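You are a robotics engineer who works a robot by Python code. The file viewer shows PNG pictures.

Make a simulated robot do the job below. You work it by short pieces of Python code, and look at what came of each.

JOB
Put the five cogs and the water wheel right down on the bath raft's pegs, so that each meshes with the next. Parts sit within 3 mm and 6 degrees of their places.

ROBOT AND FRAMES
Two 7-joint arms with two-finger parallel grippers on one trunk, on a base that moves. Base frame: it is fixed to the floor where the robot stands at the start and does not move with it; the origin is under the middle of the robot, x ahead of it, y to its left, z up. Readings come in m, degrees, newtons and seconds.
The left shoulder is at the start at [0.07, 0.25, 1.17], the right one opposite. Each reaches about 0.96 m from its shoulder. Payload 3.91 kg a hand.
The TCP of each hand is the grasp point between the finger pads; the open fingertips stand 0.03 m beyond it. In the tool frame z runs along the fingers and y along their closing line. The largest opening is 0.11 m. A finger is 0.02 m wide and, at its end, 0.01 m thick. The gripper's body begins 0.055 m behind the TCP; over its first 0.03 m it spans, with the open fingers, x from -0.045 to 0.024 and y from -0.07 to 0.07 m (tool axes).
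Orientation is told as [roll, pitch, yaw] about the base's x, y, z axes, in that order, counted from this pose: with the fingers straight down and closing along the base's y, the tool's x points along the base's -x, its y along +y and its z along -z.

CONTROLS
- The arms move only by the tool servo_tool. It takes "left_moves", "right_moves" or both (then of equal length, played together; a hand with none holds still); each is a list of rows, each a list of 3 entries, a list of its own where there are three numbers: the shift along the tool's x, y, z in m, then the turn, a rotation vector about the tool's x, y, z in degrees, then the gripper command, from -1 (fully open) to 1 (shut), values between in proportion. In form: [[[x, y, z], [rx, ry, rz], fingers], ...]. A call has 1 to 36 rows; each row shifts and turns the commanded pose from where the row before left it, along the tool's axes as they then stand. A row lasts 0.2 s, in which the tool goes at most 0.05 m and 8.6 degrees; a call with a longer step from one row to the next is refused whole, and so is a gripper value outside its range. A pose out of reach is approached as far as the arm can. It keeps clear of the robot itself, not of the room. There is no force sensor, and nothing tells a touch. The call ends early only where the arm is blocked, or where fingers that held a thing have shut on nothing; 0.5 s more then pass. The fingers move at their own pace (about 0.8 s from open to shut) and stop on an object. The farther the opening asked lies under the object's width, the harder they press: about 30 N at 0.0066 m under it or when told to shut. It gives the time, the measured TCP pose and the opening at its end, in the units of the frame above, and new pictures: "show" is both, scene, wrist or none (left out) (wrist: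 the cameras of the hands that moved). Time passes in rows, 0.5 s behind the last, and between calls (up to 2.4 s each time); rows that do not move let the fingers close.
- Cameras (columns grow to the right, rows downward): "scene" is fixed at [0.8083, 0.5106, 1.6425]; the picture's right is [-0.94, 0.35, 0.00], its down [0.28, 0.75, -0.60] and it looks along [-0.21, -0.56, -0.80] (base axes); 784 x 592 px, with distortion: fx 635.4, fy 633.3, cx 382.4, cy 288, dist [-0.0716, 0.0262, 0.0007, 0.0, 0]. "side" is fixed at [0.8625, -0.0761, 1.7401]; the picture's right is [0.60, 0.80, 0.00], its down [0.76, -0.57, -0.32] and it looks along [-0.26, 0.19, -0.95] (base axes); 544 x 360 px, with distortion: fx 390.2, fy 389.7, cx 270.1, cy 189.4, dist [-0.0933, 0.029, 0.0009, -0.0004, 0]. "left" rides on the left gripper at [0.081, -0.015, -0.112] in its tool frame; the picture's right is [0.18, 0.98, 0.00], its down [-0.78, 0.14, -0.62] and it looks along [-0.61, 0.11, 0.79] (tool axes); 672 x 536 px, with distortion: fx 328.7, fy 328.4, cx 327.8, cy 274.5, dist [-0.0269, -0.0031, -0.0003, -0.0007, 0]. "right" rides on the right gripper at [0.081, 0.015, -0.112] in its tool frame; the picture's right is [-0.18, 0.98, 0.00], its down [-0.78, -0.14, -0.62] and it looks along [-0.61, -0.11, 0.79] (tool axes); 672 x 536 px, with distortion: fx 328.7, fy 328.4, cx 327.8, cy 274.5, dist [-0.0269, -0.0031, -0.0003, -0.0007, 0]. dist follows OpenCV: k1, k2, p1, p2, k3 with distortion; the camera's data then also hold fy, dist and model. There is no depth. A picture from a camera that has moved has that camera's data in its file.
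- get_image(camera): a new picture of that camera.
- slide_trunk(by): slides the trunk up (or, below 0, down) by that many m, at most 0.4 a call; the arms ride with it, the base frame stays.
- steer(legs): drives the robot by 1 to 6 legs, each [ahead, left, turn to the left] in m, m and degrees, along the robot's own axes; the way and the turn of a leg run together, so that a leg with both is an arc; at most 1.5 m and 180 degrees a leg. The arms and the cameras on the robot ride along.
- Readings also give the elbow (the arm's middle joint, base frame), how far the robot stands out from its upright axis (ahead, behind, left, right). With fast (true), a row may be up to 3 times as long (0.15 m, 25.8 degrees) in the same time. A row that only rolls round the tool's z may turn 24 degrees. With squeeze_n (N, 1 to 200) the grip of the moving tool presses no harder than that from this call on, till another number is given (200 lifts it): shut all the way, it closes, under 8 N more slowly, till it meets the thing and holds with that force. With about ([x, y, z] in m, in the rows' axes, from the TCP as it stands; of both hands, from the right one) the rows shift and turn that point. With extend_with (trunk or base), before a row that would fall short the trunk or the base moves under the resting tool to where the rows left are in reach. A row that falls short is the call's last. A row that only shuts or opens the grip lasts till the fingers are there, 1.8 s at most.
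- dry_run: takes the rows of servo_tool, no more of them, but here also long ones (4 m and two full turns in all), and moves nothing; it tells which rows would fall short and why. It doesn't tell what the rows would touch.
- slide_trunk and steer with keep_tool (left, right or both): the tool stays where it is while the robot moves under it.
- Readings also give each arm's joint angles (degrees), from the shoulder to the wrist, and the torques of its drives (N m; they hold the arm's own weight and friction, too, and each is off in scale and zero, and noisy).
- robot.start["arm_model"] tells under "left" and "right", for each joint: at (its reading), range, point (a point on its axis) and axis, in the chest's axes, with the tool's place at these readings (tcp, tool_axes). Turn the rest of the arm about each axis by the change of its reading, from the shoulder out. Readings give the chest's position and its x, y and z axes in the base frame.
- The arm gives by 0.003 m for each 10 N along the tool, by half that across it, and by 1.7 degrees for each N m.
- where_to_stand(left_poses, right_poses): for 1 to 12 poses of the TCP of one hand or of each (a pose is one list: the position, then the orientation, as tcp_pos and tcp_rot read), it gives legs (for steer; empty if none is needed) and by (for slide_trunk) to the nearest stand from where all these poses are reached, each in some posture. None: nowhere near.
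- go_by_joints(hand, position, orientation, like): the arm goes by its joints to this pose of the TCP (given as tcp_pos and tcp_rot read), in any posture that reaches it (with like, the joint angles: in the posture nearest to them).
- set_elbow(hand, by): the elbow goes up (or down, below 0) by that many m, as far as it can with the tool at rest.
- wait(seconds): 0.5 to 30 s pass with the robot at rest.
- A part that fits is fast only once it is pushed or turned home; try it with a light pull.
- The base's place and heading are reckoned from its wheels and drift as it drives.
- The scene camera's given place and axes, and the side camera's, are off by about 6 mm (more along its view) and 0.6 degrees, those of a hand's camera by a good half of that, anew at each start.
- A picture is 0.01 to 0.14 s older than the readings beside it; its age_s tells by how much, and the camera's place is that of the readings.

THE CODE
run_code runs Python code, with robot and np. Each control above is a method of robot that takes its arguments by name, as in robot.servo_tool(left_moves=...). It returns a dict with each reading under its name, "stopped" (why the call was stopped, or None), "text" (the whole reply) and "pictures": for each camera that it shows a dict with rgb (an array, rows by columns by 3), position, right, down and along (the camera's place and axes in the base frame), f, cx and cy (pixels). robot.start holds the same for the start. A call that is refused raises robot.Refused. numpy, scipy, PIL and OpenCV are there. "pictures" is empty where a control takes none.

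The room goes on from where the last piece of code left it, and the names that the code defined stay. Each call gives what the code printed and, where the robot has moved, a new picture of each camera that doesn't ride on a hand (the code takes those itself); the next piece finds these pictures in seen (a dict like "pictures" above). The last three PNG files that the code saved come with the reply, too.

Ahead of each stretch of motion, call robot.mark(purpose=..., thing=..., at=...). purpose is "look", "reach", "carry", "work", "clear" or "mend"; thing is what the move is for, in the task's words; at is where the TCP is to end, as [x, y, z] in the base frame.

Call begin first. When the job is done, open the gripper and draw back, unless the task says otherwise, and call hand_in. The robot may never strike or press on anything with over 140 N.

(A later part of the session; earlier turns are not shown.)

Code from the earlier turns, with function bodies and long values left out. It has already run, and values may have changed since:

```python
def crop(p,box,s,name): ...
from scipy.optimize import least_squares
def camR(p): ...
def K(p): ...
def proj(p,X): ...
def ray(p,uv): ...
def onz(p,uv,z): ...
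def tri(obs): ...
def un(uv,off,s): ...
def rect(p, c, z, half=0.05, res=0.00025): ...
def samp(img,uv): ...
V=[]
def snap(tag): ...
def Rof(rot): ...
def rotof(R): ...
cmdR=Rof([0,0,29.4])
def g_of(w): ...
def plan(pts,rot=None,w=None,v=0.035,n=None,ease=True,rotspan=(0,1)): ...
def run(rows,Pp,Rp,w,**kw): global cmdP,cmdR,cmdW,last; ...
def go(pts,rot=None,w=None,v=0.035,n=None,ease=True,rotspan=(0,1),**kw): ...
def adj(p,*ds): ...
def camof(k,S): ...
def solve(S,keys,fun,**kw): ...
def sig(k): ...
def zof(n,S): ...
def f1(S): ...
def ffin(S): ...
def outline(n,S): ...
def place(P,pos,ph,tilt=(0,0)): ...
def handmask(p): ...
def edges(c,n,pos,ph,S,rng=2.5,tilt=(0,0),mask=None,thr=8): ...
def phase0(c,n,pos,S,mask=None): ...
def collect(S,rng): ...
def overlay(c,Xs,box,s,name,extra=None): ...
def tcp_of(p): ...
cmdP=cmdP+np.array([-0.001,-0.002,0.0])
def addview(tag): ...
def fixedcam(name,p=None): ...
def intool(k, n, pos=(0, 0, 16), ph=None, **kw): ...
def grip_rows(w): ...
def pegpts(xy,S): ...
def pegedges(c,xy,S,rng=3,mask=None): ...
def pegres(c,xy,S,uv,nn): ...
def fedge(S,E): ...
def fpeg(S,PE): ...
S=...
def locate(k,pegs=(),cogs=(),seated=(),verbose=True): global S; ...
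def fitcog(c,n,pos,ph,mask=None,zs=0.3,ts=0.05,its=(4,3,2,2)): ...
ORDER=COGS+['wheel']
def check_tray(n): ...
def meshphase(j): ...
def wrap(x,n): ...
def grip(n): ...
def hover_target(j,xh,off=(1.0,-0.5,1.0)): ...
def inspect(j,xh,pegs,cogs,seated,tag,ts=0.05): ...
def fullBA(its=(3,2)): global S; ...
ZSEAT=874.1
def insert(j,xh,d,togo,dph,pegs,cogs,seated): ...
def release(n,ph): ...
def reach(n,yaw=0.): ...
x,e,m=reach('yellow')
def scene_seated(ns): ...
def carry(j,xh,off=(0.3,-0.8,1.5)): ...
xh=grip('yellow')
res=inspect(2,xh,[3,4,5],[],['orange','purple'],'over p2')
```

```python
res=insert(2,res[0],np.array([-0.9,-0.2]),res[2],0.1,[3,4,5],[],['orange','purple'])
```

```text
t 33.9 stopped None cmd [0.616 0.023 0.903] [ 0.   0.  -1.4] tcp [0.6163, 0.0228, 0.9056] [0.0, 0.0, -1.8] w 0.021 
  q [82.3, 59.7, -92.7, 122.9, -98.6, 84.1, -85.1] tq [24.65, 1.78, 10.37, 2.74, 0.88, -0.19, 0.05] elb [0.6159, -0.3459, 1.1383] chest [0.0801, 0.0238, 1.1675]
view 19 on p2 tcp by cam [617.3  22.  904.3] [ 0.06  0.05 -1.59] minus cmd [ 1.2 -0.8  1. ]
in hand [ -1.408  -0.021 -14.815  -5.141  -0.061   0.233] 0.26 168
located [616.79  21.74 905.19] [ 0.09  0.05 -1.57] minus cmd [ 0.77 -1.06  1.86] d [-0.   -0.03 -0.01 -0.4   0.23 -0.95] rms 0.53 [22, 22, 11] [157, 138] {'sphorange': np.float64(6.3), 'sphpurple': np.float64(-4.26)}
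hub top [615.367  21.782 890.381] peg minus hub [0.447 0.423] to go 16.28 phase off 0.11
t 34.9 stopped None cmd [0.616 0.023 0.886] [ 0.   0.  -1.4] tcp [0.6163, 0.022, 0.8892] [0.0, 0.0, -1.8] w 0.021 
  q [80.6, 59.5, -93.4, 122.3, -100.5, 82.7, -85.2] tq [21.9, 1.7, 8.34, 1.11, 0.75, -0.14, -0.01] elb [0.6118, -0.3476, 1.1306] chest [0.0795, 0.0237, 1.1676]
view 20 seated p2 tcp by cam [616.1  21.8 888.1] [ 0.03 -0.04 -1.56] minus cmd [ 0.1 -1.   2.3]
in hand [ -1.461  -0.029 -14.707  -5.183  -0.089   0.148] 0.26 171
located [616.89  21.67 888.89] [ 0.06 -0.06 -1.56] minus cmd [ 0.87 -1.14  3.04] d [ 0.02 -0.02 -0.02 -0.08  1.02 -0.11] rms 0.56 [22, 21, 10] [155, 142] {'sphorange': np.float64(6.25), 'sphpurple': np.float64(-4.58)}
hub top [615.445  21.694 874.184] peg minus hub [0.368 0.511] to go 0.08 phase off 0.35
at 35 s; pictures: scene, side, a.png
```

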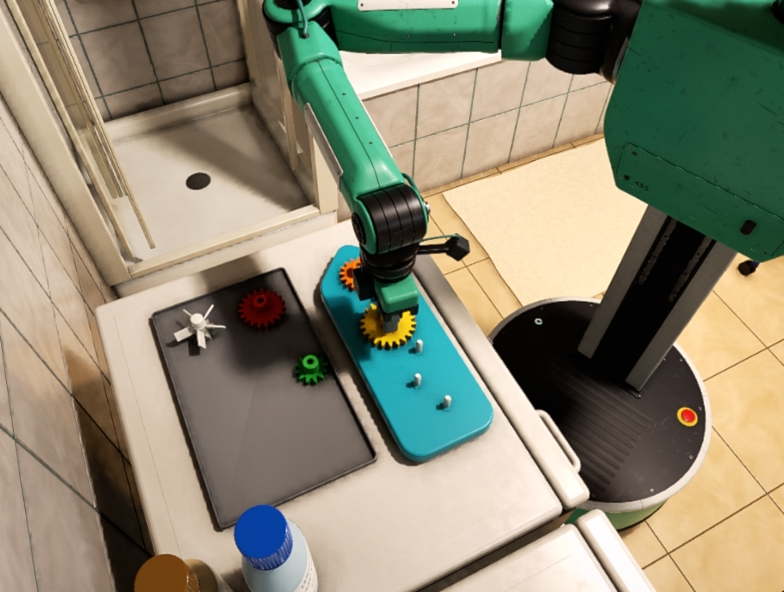

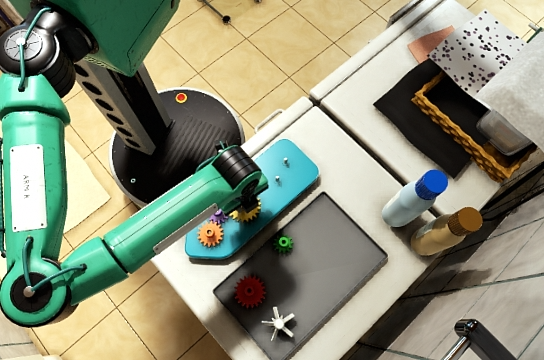

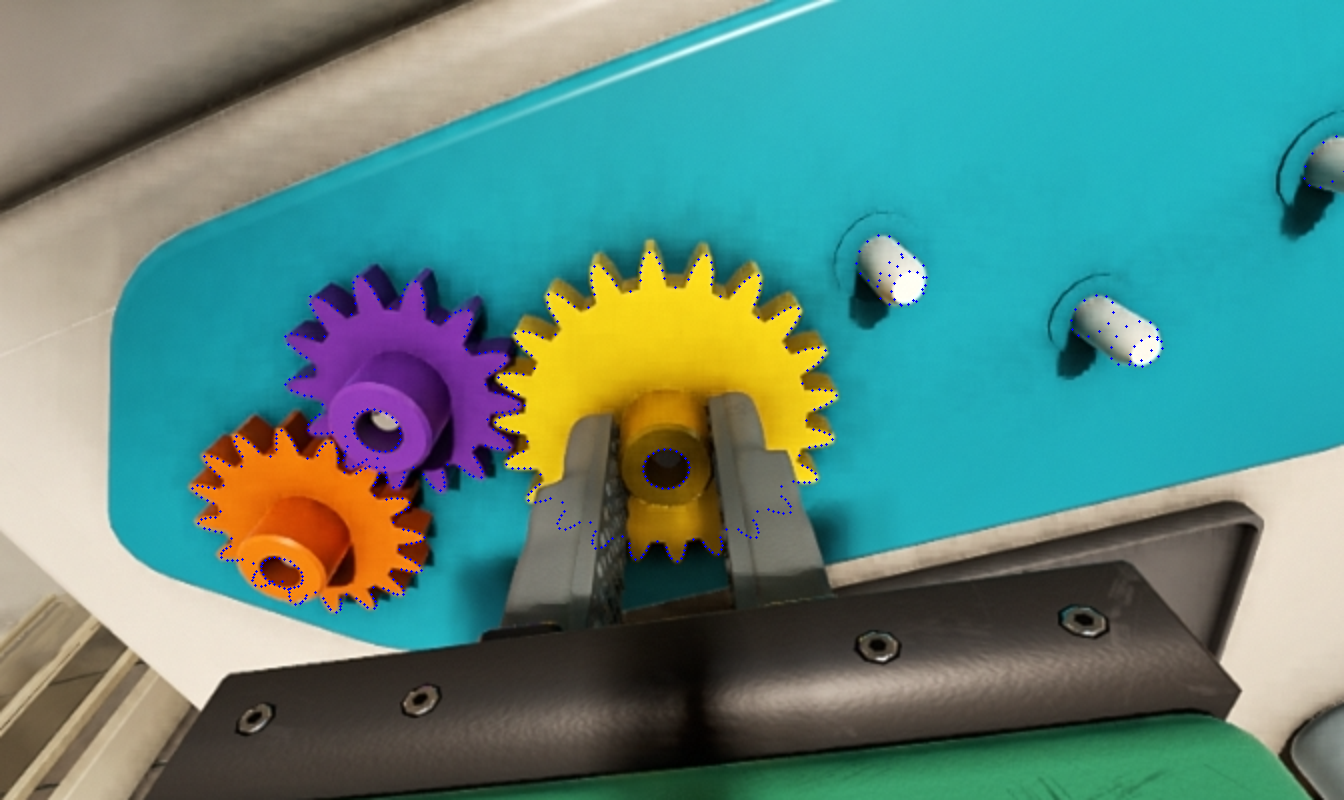

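```python
check_tray('green')
release('yellow',res[4])
print('turn needed',wrap(meshphase(3)-S['phgreen'],'green'))
x,e,m=reach('green')
```

```text
scene green (array([741.299,  44.922, 850.697,  -1.94 ,   0.   ,  -0.001]), 0.43, 97) [741.247  44.779]
t 35.5 stopped None cmd [0.616 0.023 0.886] [ 0.   0.  -1.4] tcp [0.6159, 0.0216, 0.8869] [-0.1, 0.0, -1.4] w 0.0378 
  q [80.4, 59.5, -93.5, 122.2, -100.6, 82.7, -85.6] tq [25.14, 2.22, 10.93, 0.97, 0.46, -0.28, 0.04] elb [0.6114, -0.3463, 1.1333] chest [0.0798, 0.0237, 1.1674]
turn needed 1.4924795853546584
t 37.7 stopped None cmd [0.742 0.045 0.865] [0. 0. 0.] tcp [0.7417, 0.0455, 0.8654] [-0.4, 0.1, 0.0] w 0.0378 
  q [79.4, 52.8, -92.0, 98.6, -98.1, 80.8, -103.9] tq [31.09, 3.22, 11.64, 1.33, 0.44, -0.25, 0.01] elb [0.631, -0.3058, 1.1226] chest [0.0817, 0.0229, 1.1685]
view 21 at green tcp by cam [740.9  44.9 864.9] [-0.36  0.21  0.04] minus cmd [-0.7 -0.4 -0.1]
[ -0.122  -0.266 -14.144  -1.953   0.005  -0.004] 0.21 81
at 38 s; pictures: scene, side, a.png
```

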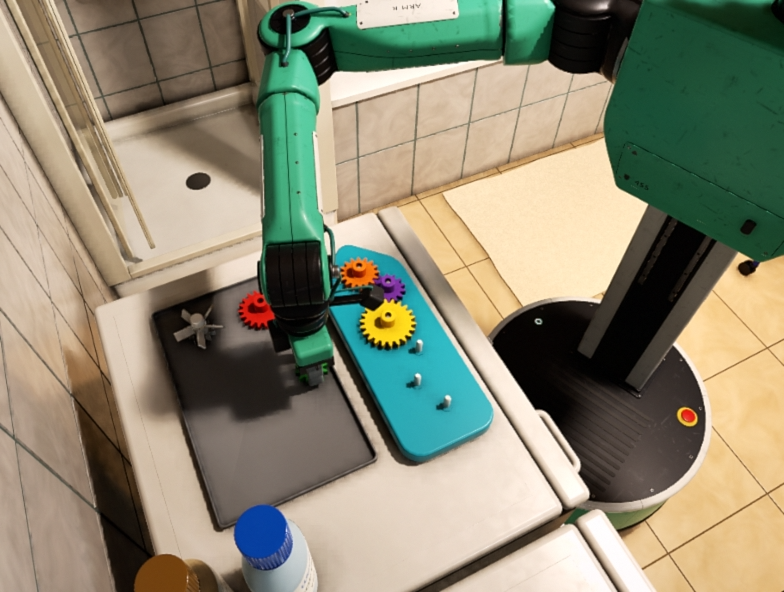

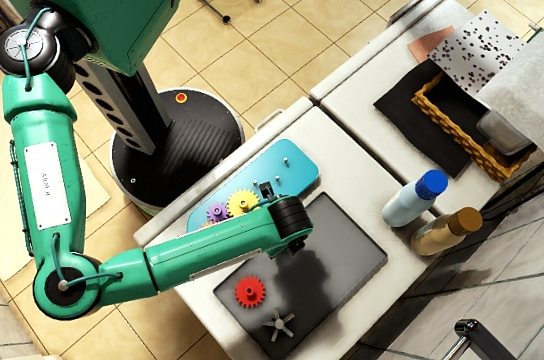

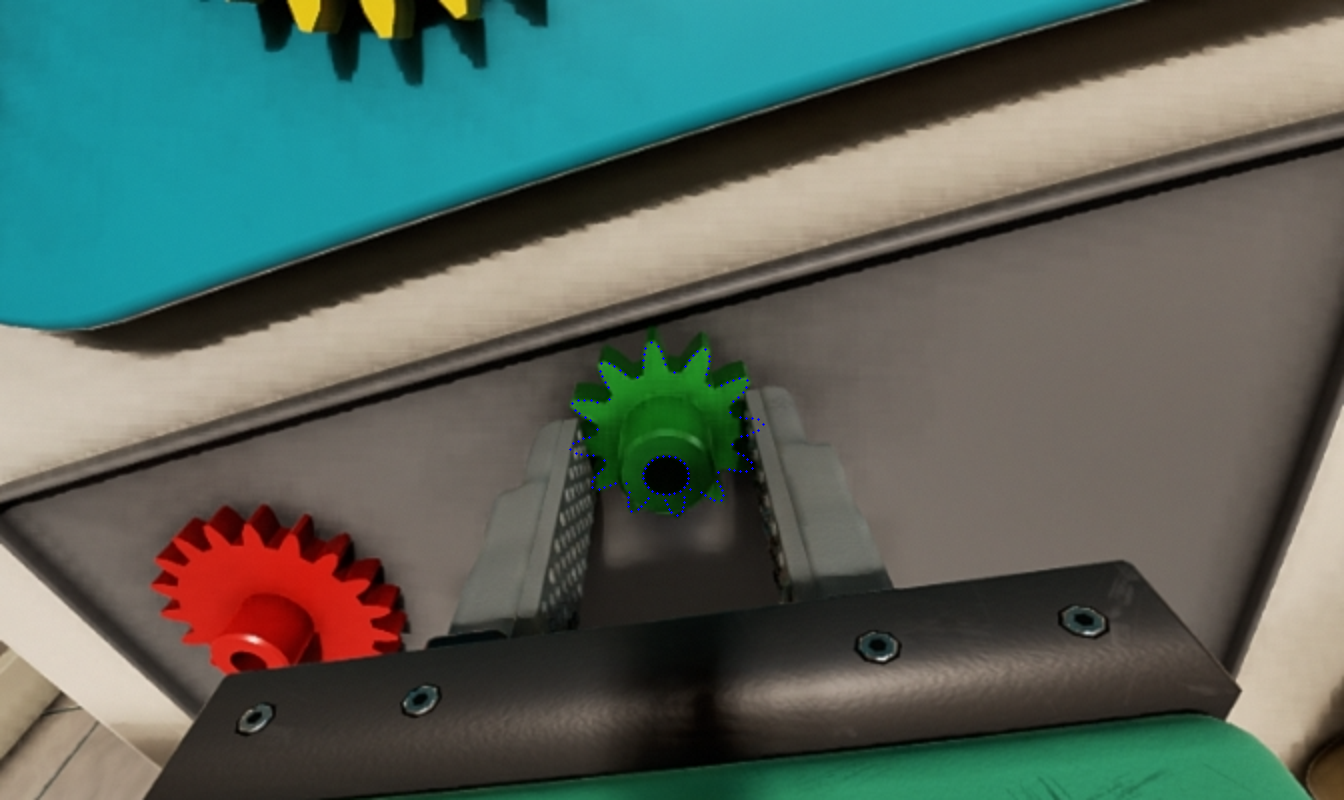

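```python
scene_seated(['yellow'])
xh=grip('green'); carry(3,xh,off=(0.5,-1.0,1.8))
res=inspect(3,xh,[4,5],[],['orange','purple','yellow'],'over p3')
```

```text
scene yellow (array([616.317,  23.243, 874.142,  -6.711,  -0.009,  -0.01 ]), 0.3, 221) [615.813  22.205] -6.74
t 38.3 stopped None cmd [0.742 0.045 0.865] [0. 0. 0.] tcp [0.7412, 0.0454, 0.8655] [-0.4, 0.2, 0.0] w 0.021 
  q [79.3, 52.8, -92.0, 98.7, -98.1, 80.8, -103.9] tq [31.13, 2.1, 12.13, 1.04, 0.54, -0.07, -0.04] elb [0.631, -0.3058, 1.1226] chest [0.0816, 0.0229, 1.1685]
view 22 green gripped tcp by cam [740.3  44.7 864.9] [-0.38  0.25  0.04] minus cmd [-1.2 -0.6 -0.1]
[  0.399  -0.156 -14.389  -2.107   0.     -0.007] 0.21 54
[0.587 0.077 0.916] 1.8314135889866066
t 40.4 stopped None cmd [0.587 0.077 0.916] [0.  0.  1.8] tcp [0.5855, 0.0765, 0.9158] [0.0, 0.0, 1.9] w 0.021 
  q [83.2, 50.8, -92.3, 122.6, -97.9, 85.9, -80.2] tq [27.66, 1.98, 11.12, 0.6, 0.41, -0.2, -0.08] elb [0.6372, -0.2919, 1.1374] chest [0.0803, 0.023, 1.1688]
view 23 over p3 tcp by cam [586.5  77.1 916.3] [-0.06 -0.01  1.96] minus cmd [-0.9  0.4  0.7]
in hand [  0.482  -0.099 -14.602  -1.894  -0.001  -0.007] 0.3 55
located [586.85  76.45 915.52] [-0.12 -0.    2.01] minus cmd [-0.54 -0.21 -0.11] d [ 0.    0.01  0.07 -0.52 -0.15  0.92] rms 0.51 [23, 20] [143, 134, 134] {'sphorange': np.float64(6.1), 'sphpurple': np.float64(-4.84), 'sphyellow': np.float64(-6.53)}
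hub top [587.34   76.336 900.915] peg minus hub [ 0.953 -0.818] to go 26.82 phase off -0.79
at 40 s; pictures: scene, side, a.png
```

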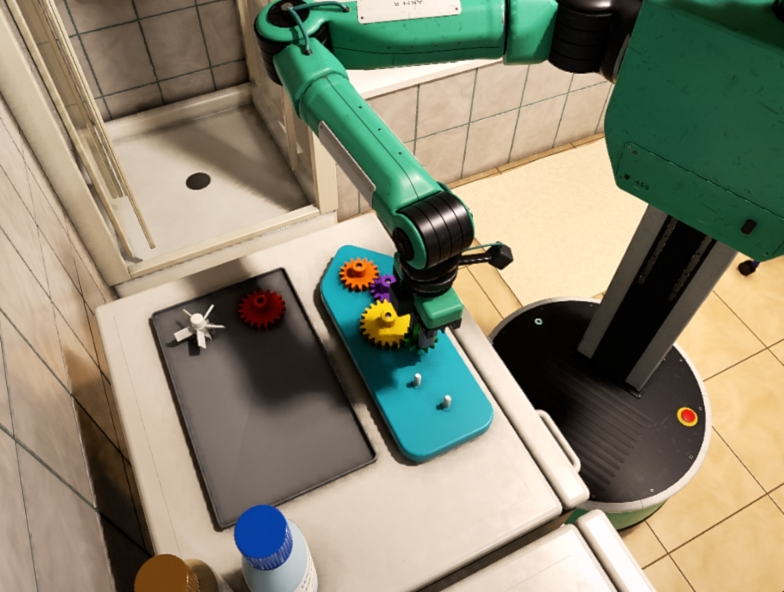

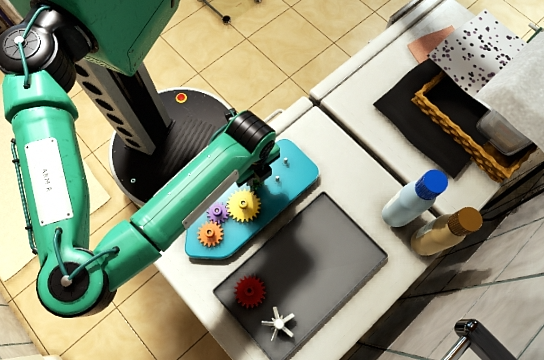

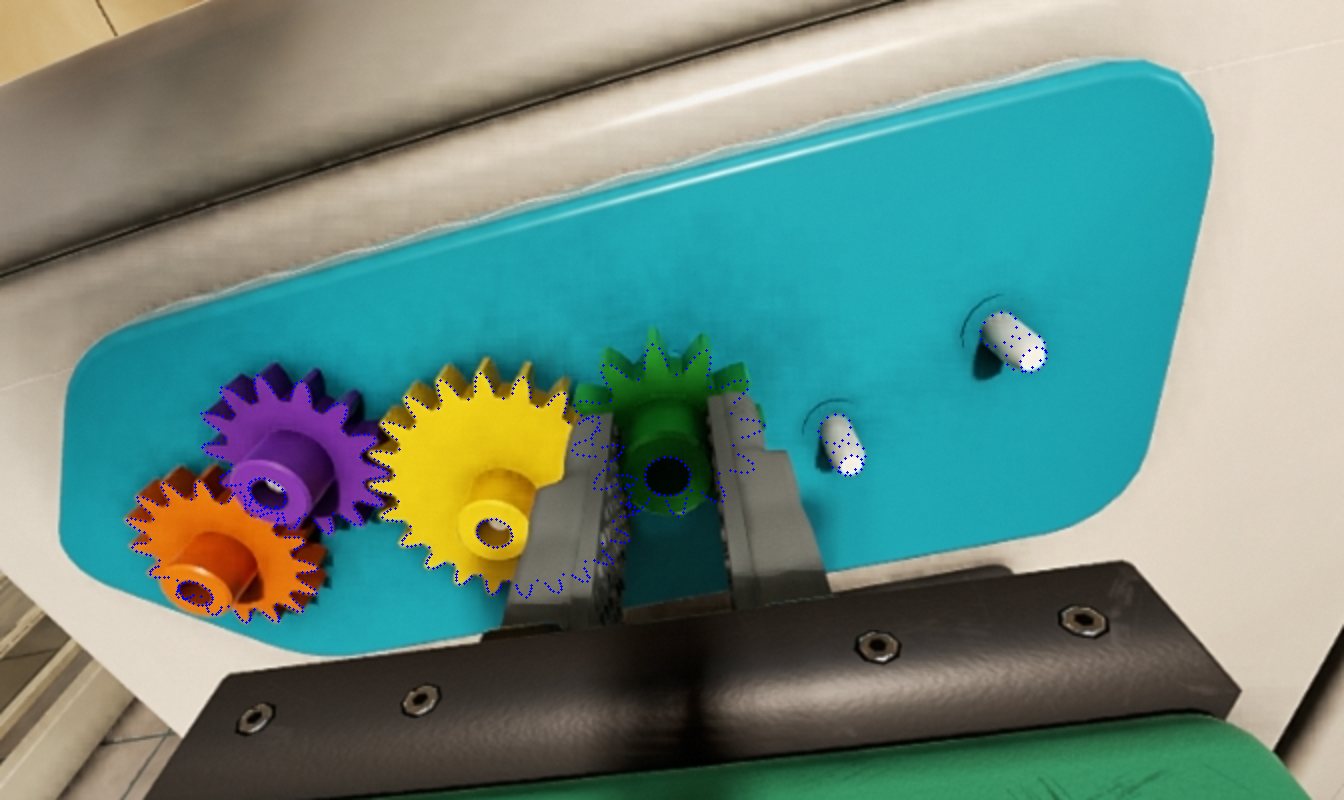

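```python
res=insert(3,res[0],np.array([0.95,-0.7]),res[2],-0.6,[4,5],[],['orange','purple','yellow'])
```

```text
t 41.6 stopped None cmd [0.588 0.076 0.905] [0.  0.  1.2] tcp [0.5878, 0.0764, 0.9063] [-0.1, 0.1, 1.4] w 0.021 
  q [82.1, 50.9, -92.8, 122.0, -99.1, 85.1, -80.3] tq [27.97, 2.66, 11.41, 0.53, 0.32, -0.13, -0.1] elb [0.6378, -0.2929, 1.1318] chest [0.0801, 0.023, 1.1688]
view 24 on p3 tcp by cam [589.3  75.2 904.2] [-0.02  0.11  1.43] minus cmd [ 1.  -0.8 -0.6]
in hand [ -0.062  -0.018 -13.803  -2.153  -0.382  -1.302] 0.25 59
located [588.8   75.52 905.05] [-0.08  0.1   1.55] minus cmd [ 0.46 -0.44  0.24] d [ 0.03 -0.04  0.13  0.17 -0.02 -0.99] rms 0.51 [22, 21] [139, 127, 130] {'sphorange': np.float64(5.98), 'sphpurple': np.float64(-5.04), 'sphyellow': np.float64(-6.54)}
hub top [588.715  75.482 891.245] peg minus hub [-0.422  0.036] to go 17.15 phase off -0.05
t 42.6 stopped None cmd [0.588 0.076 0.886] [0.  0.  1.2] tcp [0.589, 0.0755, 0.8872] [0.0, 0.1, 1.3] w 0.021 
  q [80.5, 50.7, -93.6, 121.5, -101.0, 83.8, -80.3] tq [27.68, 1.72, 10.19, 1.37, 0.33, 0.01, 0.07] elb [0.639, -0.2942, 1.1224] chest [0.0801, 0.0231, 1.1688]
view 25 seated p3 tcp by cam [587.7  75.7 888.2] [-0.1   0.13  1.52] minus cmd [-0.6 -0.3  1.8]
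in hand [ -0.303   0.019 -13.457  -2.125  -0.384  -1.683] 0.22 60
located [588.57  75.27 888.12] [-0.11  0.08  1.51] minus cmd [ 0.23 -0.69  1.65] d [ 0.05  0.01 -0.   -0.23  0.51  0.65] rms 0.47 [20, 21] [100, 126, 121] {'sphorange': np.float64(6.22), 'sphpurple': np.float64(-5.09), 'sphyellow': np.float64(-6.44)}
hub top [588.247  75.255 874.659] peg minus hub [0.046 0.262] to go 0.56 phase off -0.22
at 43 s; pictures: scene, side, a.png
```

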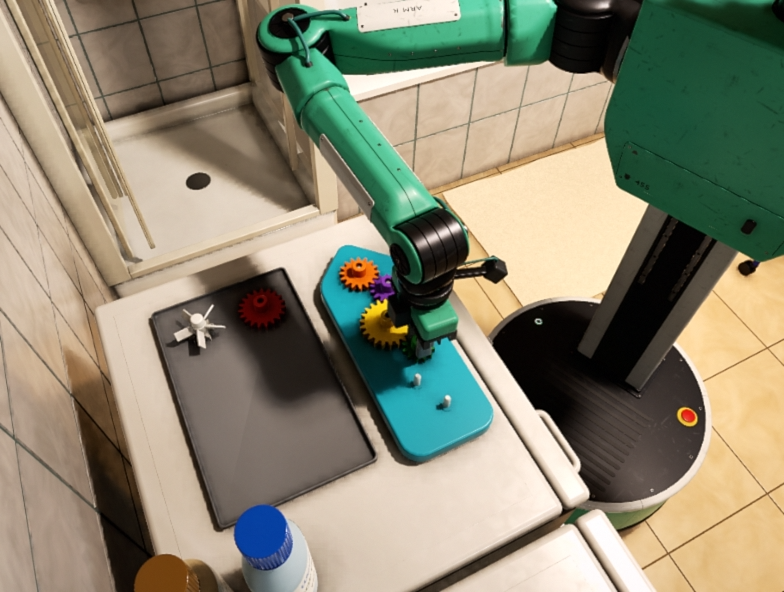

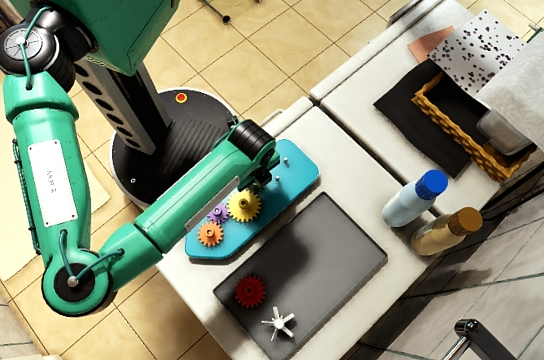

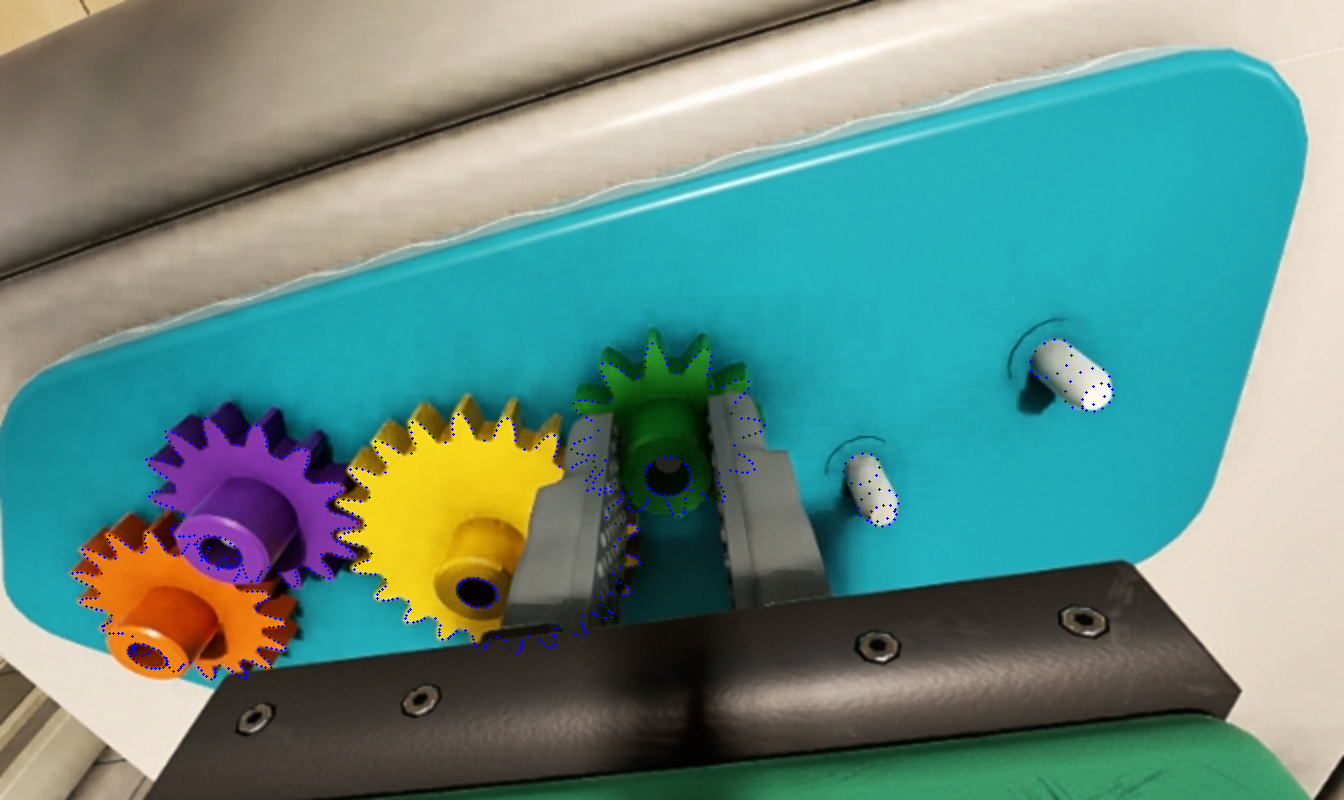

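```python
check_tray('red')
release('green',res[4])
print('turn needed',wrap(meshphase(4)-S['phred'],'red'))
x,e,m=reach('red')
```

```text
scene red (array([782.411, -83.119, 850.66 ,  -7.99 ,   0.003,  -0.007]), 0.28, 213) [782.253 -82.888]
t 43.2 stopped None cmd [0.588 0.076 0.886] [0.  0.  1.2] tcp [0.5885, 0.0744, 0.8871] [-0.1, 0.1, 1.3] w 0.038 
  q [80.4, 50.7, -93.7, 121.4, -101.1, 83.7, -80.4] tq [27.92, 2.29, 11.29, 2.07, 0.41, -0.15, -0.03] elb [0.639, -0.2942, 1.1224] chest [0.0802, 0.023, 1.1687]
turn needed 1.3399695769478939
t 46.4 stopped None cmd [ 0.783 -0.082  0.865] [0. 0. 0.] tcp [0.7827, -0.0825, 0.865] [-0.1, 0.2, 0.1] w 0.038 
  q [79.4, 66.6, -93.0, 97.5, -95.9, 78.0, -118.9] tq [27.03, 3.71, 12.84, 1.45, 0.32, -0.25, 0.02] elb [0.5872, -0.3892, 1.135] chest [0.0798, 0.023, 1.1701]
view 26 at red tcp by cam [782.1 -82.6 864.7] [-0.12  0.27  0.13] minus cmd [-0.4 -0.3 -0.3]
[ -0.451  -0.466 -13.659  -8.05    0.008  -0.006] 0.21 142
at 46 s; pictures: scene, side, a.png
```

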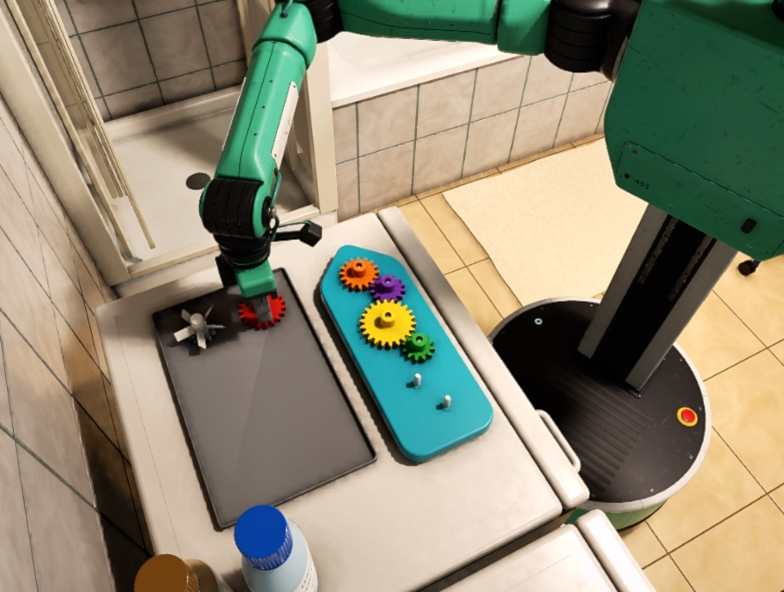

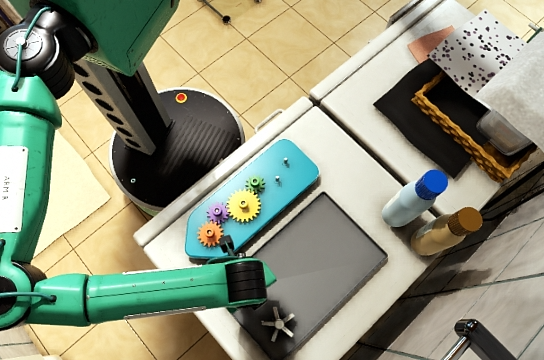

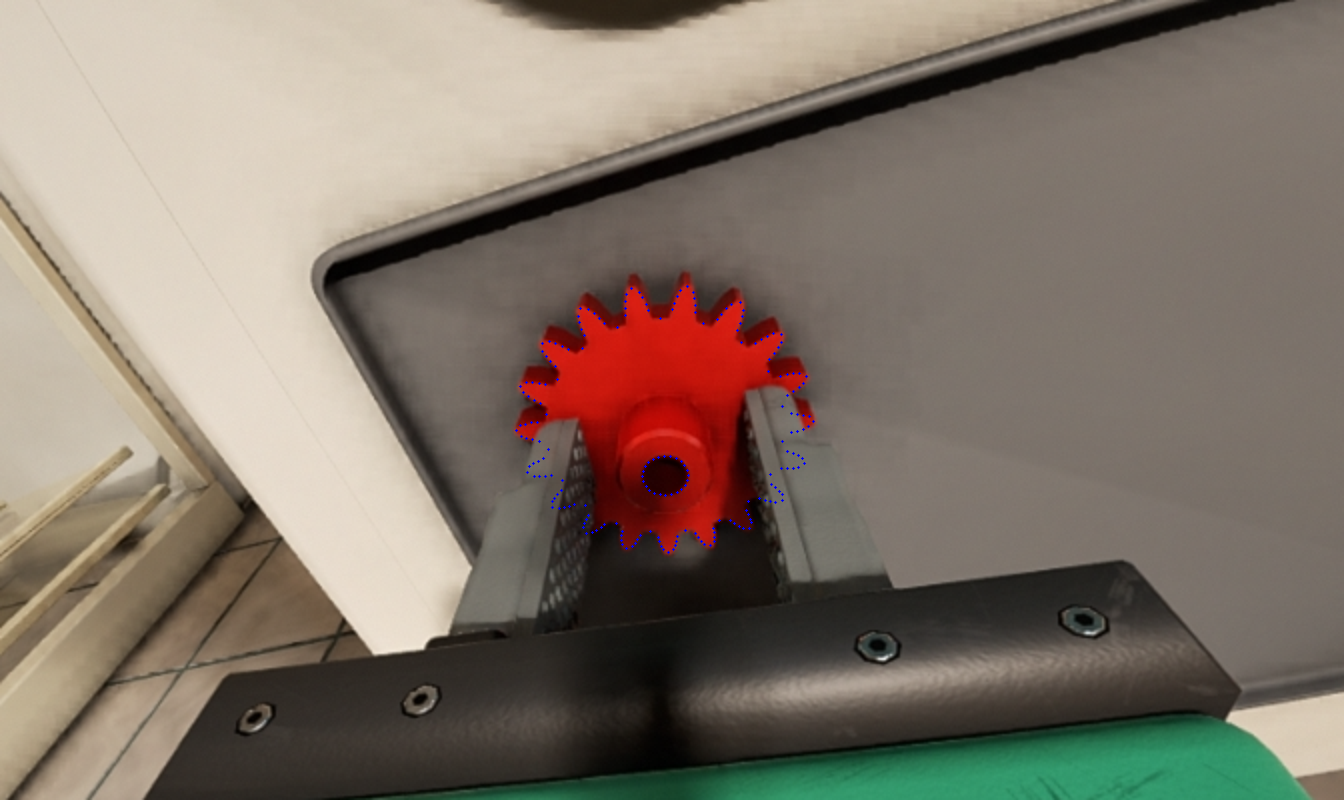

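```python
scene_seated(['yellow','green'])
xh=grip('red'); carry(4,xh,off=(0.0,-0.2,0.5))
res=inspect(4,xh,[5],[],['purple','yellow','green'],'over p4')
```

```text
scene yellow (array([616.378,  23.12 , 874.149,  -6.677,  -0.009,  -0.009]), 0.29, 242) [615.813  22.205] -6.44
scene green (array([589.808,  76.535, 874.082,  -0.41 ,  -0.   ,  -0.005]), 0.32, 109) [588.293  75.518] -0.62
t 46.9 stopped None cmd [ 0.783 -0.082  0.865] [0. 0. 0.] tcp [0.783, -0.0816, 0.8653] [-0.1, 0.3, 0.1] w 0.0205 
  q [79.4, 66.5, -93.0, 97.4, -95.9, 78.0, -118.9] tq [25.99, 2.97, 12.03, 0.22, 0.45, -0.13, 0.03] elb [0.5864, -0.3904, 1.1384] chest [0.0798, 0.0231, 1.1701]
view 27 red gripped tcp by cam [782.7 -82.7 865.1] [-0.05  0.28  0.09] minus cmd [ 0.1 -0.3  0.1]
[ -0.43   -0.025 -13.905  -8.309   0.015  -0.014] 0.22 135
[0.612 0.125 0.916] 1.6457662327673432
t 49.9 stopped None cmd [0.612 0.125 0.916] [0.  0.  1.6] tcp [0.6116, 0.1254, 0.9162] [-0.2, 0.1, 1.5] w 0.0205 
  q [83.8, 43.9, -91.9, 113.7, -96.7, 86.1, -82.0] tq [31.5, 1.61, 12.4, 0.94, 0.49, -0.23, 0.0] elb [0.6507, -0.2452, 1.1378] chest [0.0812, 0.0235, 1.1681]
view 28 over p4 tcp by cam [612.5 125.2 916.2] [-0.05  0.07  1.72] minus cmd [ 1.  -0.2 -0.2]
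in hand [ -0.45   -0.052 -13.908  -8.334   0.024  -0.005] 0.28 136
located [611.89 125.19 915.68] [-0.32  0.09  1.68] minus cmd [ 0.37 -0.24 -0.76] d [ 0.03  0.23  0.14  0.43 -0.85  0.07] rms 0.47 [22] [132, 242, 121] {'sphpurple': np.float64(-4.81), 'sphyellow': np.float64(-6.62), 'sphgreen': np.float64(-0.3)}
hub top [611.42  125.05  901.774] peg minus hub [-0.335  0.149] to go 27.67 phase off -0.21
at 50 s; pictures: scene, side, a.png
```

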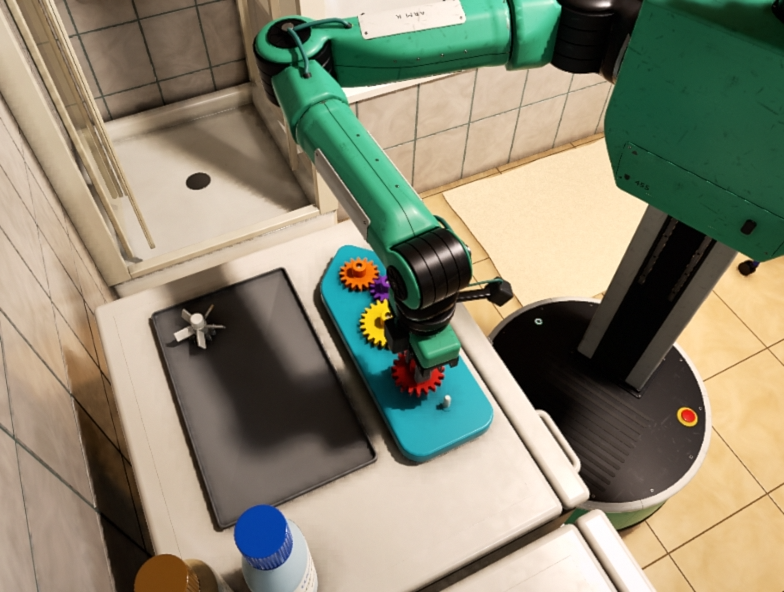

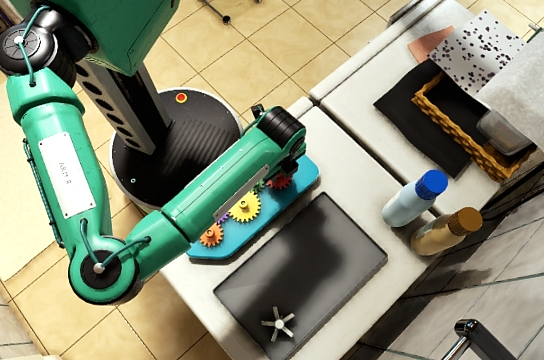

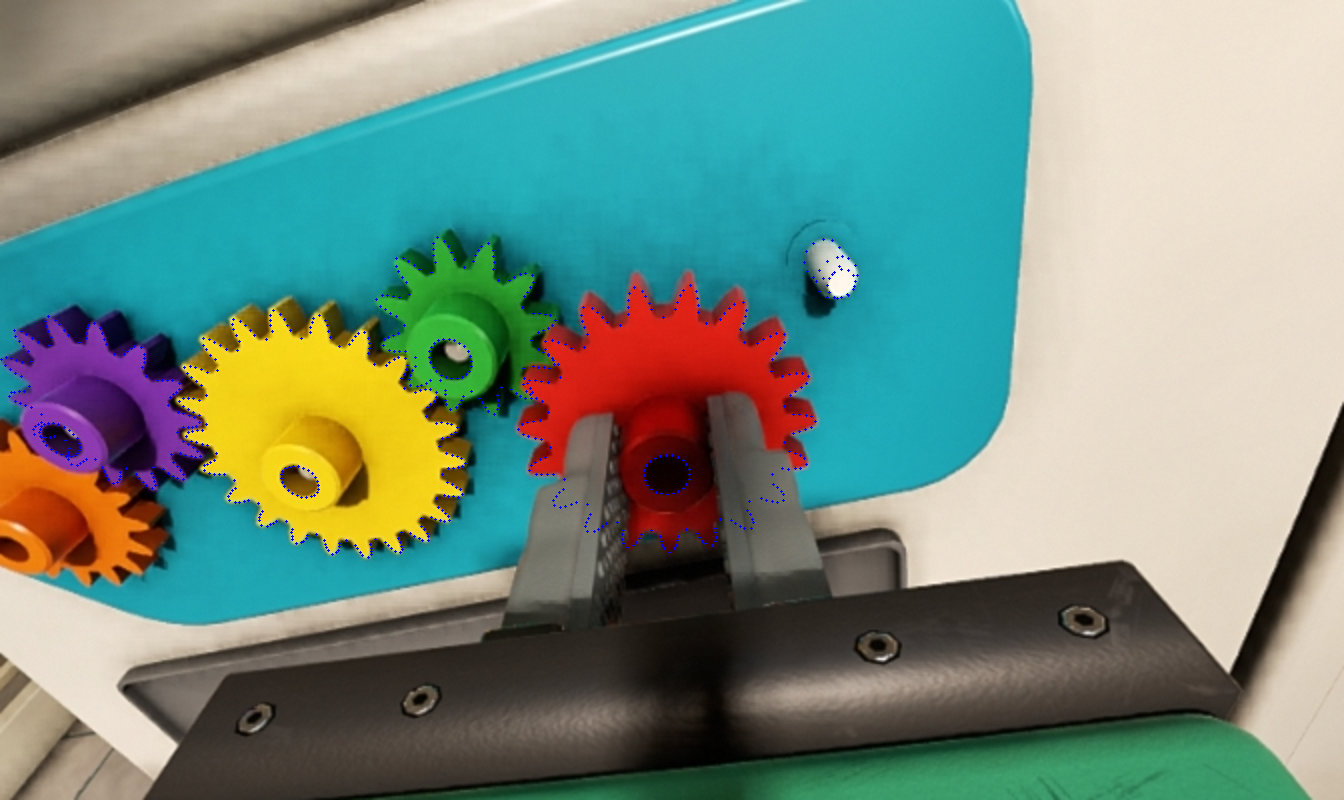

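```python
res=insert(4,res[0],np.array([-0.35,0.2]),res[2],-0.1,[5],[],['yellow','green'])
crop(V[3],(35,190,225,335),7,'b.png')
crop(V[2],(110,145,245,260),9,'c.png')
```

```text
t 50.9 stopped None cmd [0.611 0.126 0.905] [0.  0.  1.5] tcp [0.6108, 0.1249, 0.905] [-0.3, 0.1, 1.5] w 0.0205 
  q [82.9, 43.7, -92.4, 113.5, -97.8, 85.4, -82.0] tq [31.21, 1.1, 11.93, 1.04, 0.49, -0.24, 0.0] elb [0.6495, -0.2448, 1.1297] chest [0.0812, 0.0237, 1.168]
view 29 on p4 tcp by cam [611.  125.1 906. ] [-0.18  0.12  1.6 ] minus cmd [-0.2 -0.5  1.2]
in hand [ -0.511  -0.109 -13.766  -8.244   0.321   0.009] 0.26 138
located [611.39 125.13 905.21] [-0.26  0.09  1.82] minus cmd [ 0.23 -0.51  0.44] d [ 0.04 -0.08  0.22 -0.1  -0.24  0.87] rms 0.42 [21] [241, 106] {'sphyellow': np.float64(-6.61), 'sphgreen': np.float64(-0.3)}
hub top [610.864 124.937 891.443] peg minus hub [0.221 0.262] to go 17.34 phase off -0.44
t 52.1 stopped None cmd [0.611 0.126 0.886] [0.  0.  1.5] tcp [0.6115, 0.1257, 0.8872] [-0.2, 0.0, 1.5] w 0.0205 
  q [81.3, 43.5, -93.2, 112.9, -99.6, 84.0, -82.1] tq [29.27, 0.55, 11.11, 1.59, 0.64, -0.22, 0.0] elb [0.6498, -0.2417, 1.1215] chest [0.0811, 0.0236, 1.1681]
view 30 seated p4 tcp by cam [610.8 124.8 887.7] [-0.14  0.08  1.69] minus cmd [-0.4 -0.8  1.5]
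in hand [ -0.661  -0.116 -13.505  -8.295   0.309  -0.102] 0.28 135
located [611.51 125.05 887.37] [-0.19 -0.02  1.82] minus cmd [ 0.35 -0.59  1.14] d [ 0.11 -0.05  0.12  0.2   0.08  0.71] rms 0.38 [22] [237, 117] {'sphyellow': np.float64(-6.63), 'sphgreen': np.float64(-0.54)}
hub top [610.863 124.864 873.862] peg minus hub [0.223 0.335] to go -0.24 phase off -0.24
at 52 s; pictures: scene, side, a.png, b.png, c.png
```

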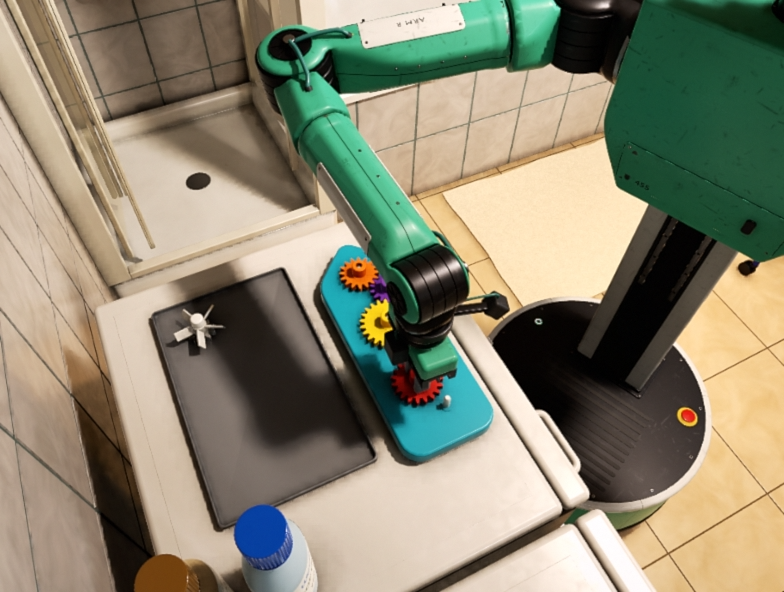

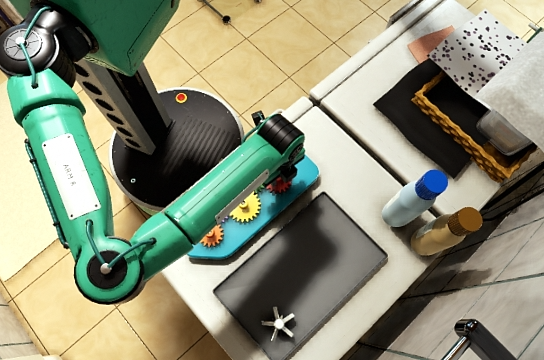

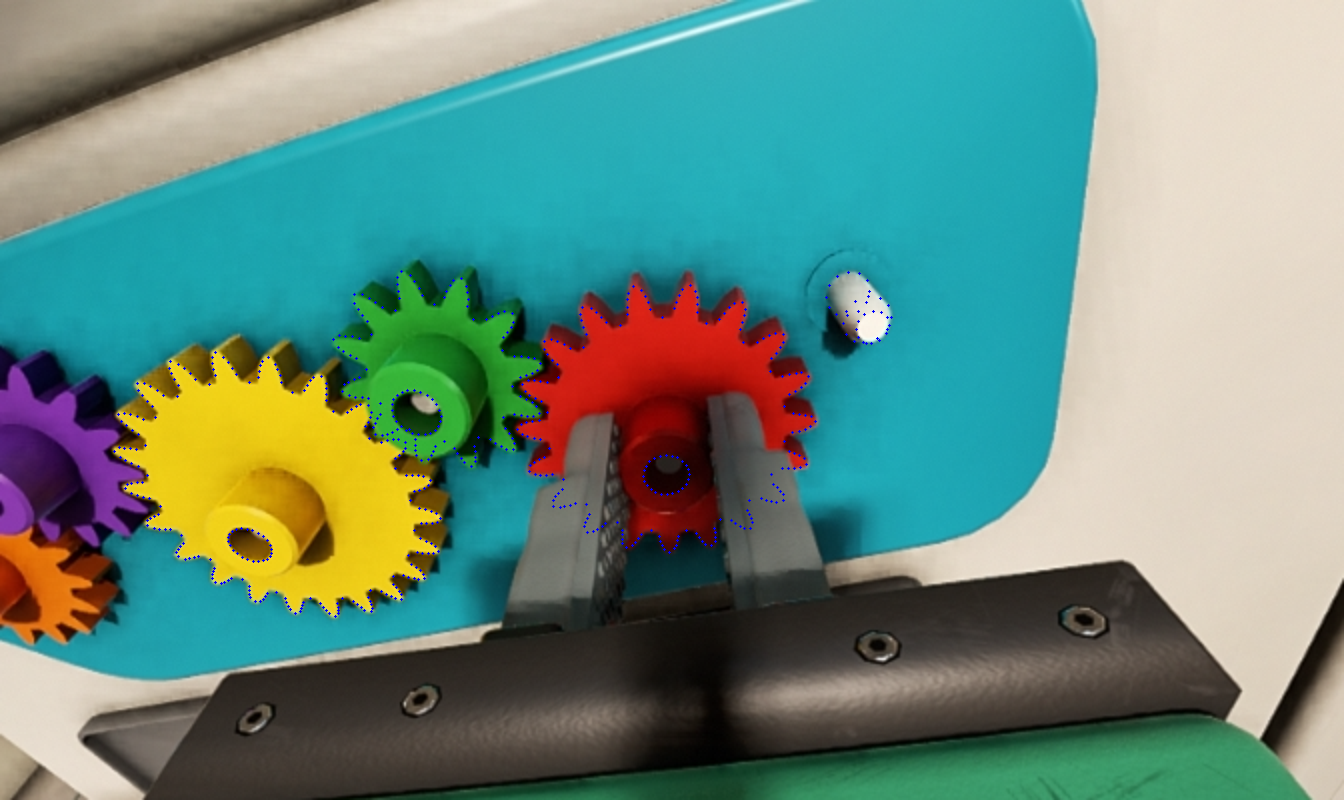

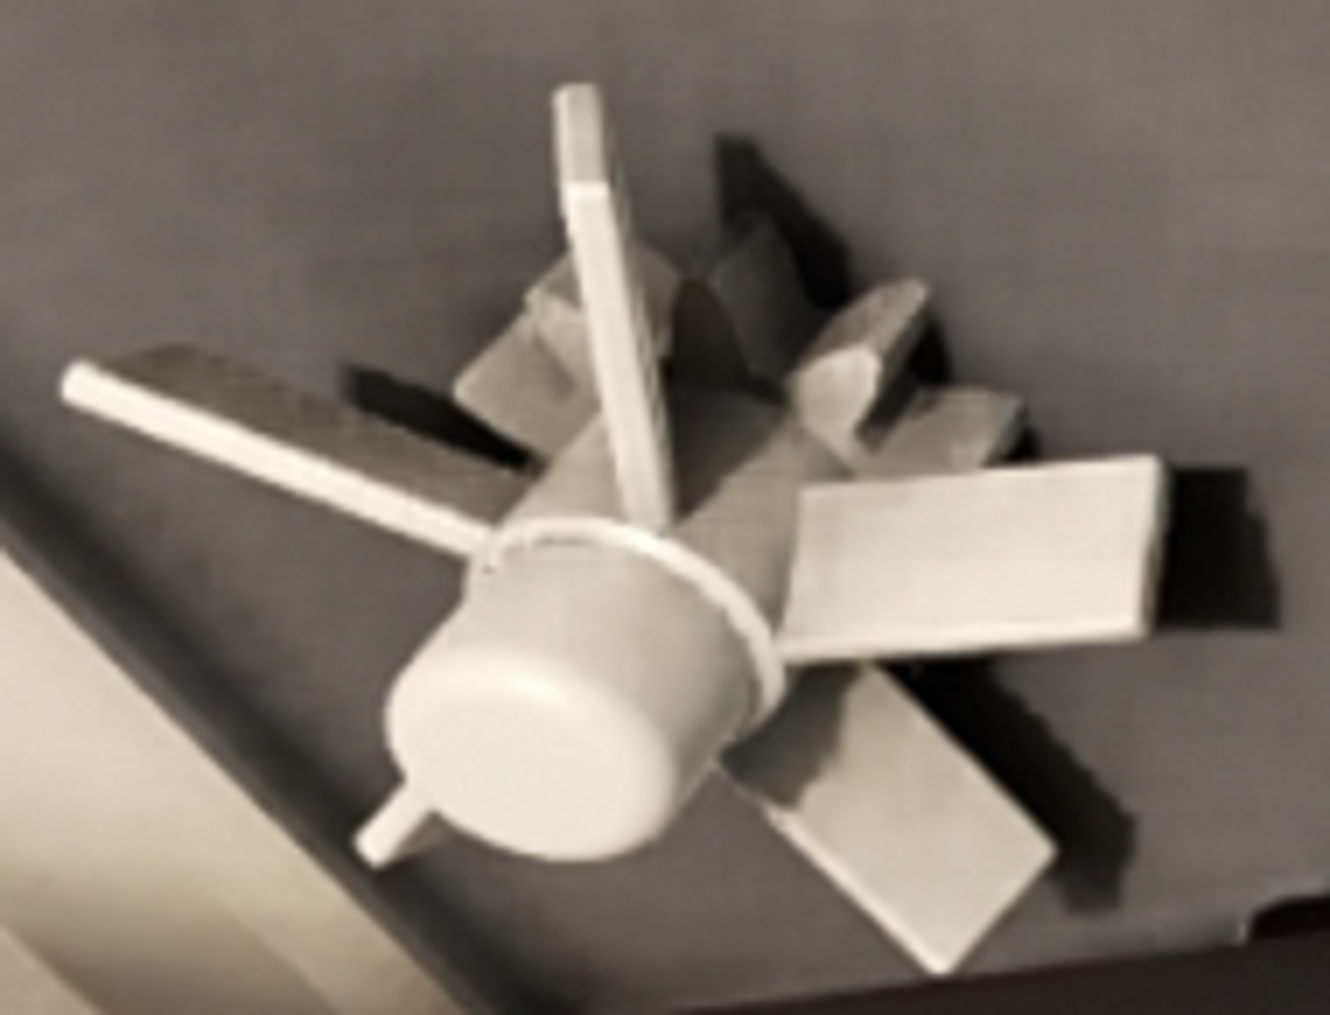

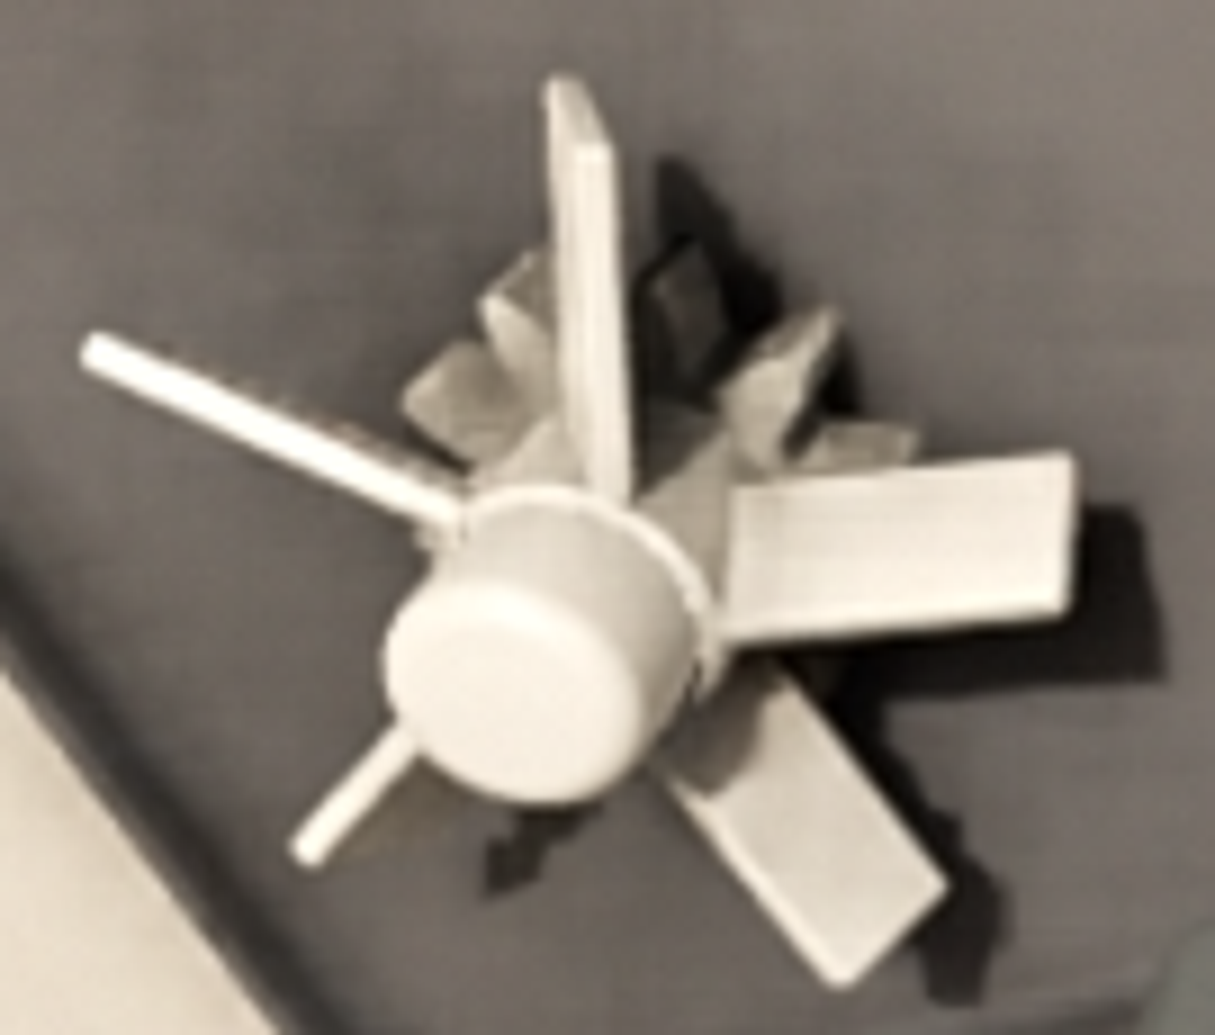

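```python
u3=lambda q:un(q,(35,190),7); u2=lambda q:un(q,(110,145),9)
c3,c2=camof(3,S),camof(2,S)
W={'A':((66,382),(85,350)),'B':((587,184),(594,147)),'C':((1145,628),(1068,603)),'D':((938,972),(838,983)),'E':((367,857),(302,858)),
'Bb':((576,86),(560,78)),'Cb':((1160,458),(1072,457)),'Db':((1054,850),(945,882)),
'T1':((456,390),(404,402)),'T2':((531,299),(485,299)),'T4':((718,275),(655,288)),'T5':((870,353),(792,372)),'T5b':((918,284),(832,310)),'T6b':((1020,403),(915,437)),'T4b':((770,222),(692,245)),'K':((527,765),(510,697))}
WX={}
for n,(a,b) in W.items():
    X,e=tri([(c3,u3(a)),(c2,u2(b))]); WX[n]=X*1e3
cen=np.mean([WX[n] for n in 'ABCDE'],0); print(cen,S['wheel'],S['zw'],'floor',S['zh']-28)
for n,X in WX.items():
    d=X-cen; print(n,X,np.hypot(*d[:2]).round(1),np.degrees(np.arctan2(d[1],d[0])).round(1))
for n in ['T1','T2','T4','T5','T5b','T6b','T4b']:
    z=S['zh']-(28 if n[-1]=='b' else 18)
    o=[]
    for c,uv in ((c3,u3(W[n][0])),(c2,u2(W[n][1]))):
        d=onz(c,[uv],z*1e-3)[0]*1e3-cen; o+=[np.hypot(*d[:2]).round(1),(np.degrees(np.arctan2(d[1],d[0]))%36).round(1)]
    print(n,np.array(o))
for c,uv in ((c3,u3([(510,522),(590,517),(680,548),(750,610),(784,680)])),(c2,u2([(475,497),(540,484),(620,505),(690,565),(720,640)]))):
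    r=least_squares(lambda x:np.linalg.norm(onz(c,uv,x[0]*1e-3)[:,:2]*1e3-cen[:2],axis=1)-x[1],[850,11]); print('ring',r.x,r.fun)
```

```text
[878.577 -73.703 849.159] [878.065 -74.166] 861.2587157073732 floor 822.6937686610705
A [ 852.215 -101.262  848.26 ] 38.1 -133.7
B [844.933 -56.307 849.043] 37.9 152.7
C [884.838 -36.011 849.233] 38.2 80.6
D [915.331 -67.861 849.703] 37.2 9.0
E [ 895.57  -107.072  849.553] 37.4 -63.0
Bb [842.894 -62.946 836.624] 37.3 163.2
Cb [878.157 -36.079 837.154] 37.6 90.6
Db [913.334 -60.606 838.835] 37.1 20.6
T1 [865.729 -89.867 832.056] 20.6 -128.5
T2 [858.654 -78.262 833.546] 20.4 -167.1
T4 [861.758 -67.378 828.387] 18.0 159.4
T5 [870.653 -59.872 827.597] 15.9 119.8
T5b [868.12  -56.953 822.199] 19.7 122.0
T6b [880.644 -55.123 820.656] 18.7 83.7
T4b [861.204 -66.368 821.352] 18.9 157.1
K [878.342 -73.414 863.744] 0.4 129.2
T1 [20.4 13.7 20.4 14.4]
T2 [20.1 15.1 20.5 14.5]
T4 [21.1  8.8 20.1 10.7]
T5 [20.4 13.2 19.  12.5]
T5b [20.2 13.9 20.  14.2]
T6b [20.1 14.8 19.4 14.6]
T4b [19.7 10.7 19.6 12.2]
ring [850.492  11.43 ] [ 0.041  0.135  0.133 -0.288 -0.02 ]
ring [850.393  11.103] [ 0.045  0.004  0.072 -0.054 -0.067]
at 52 s; pictures: none, as the robot has not moved
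```

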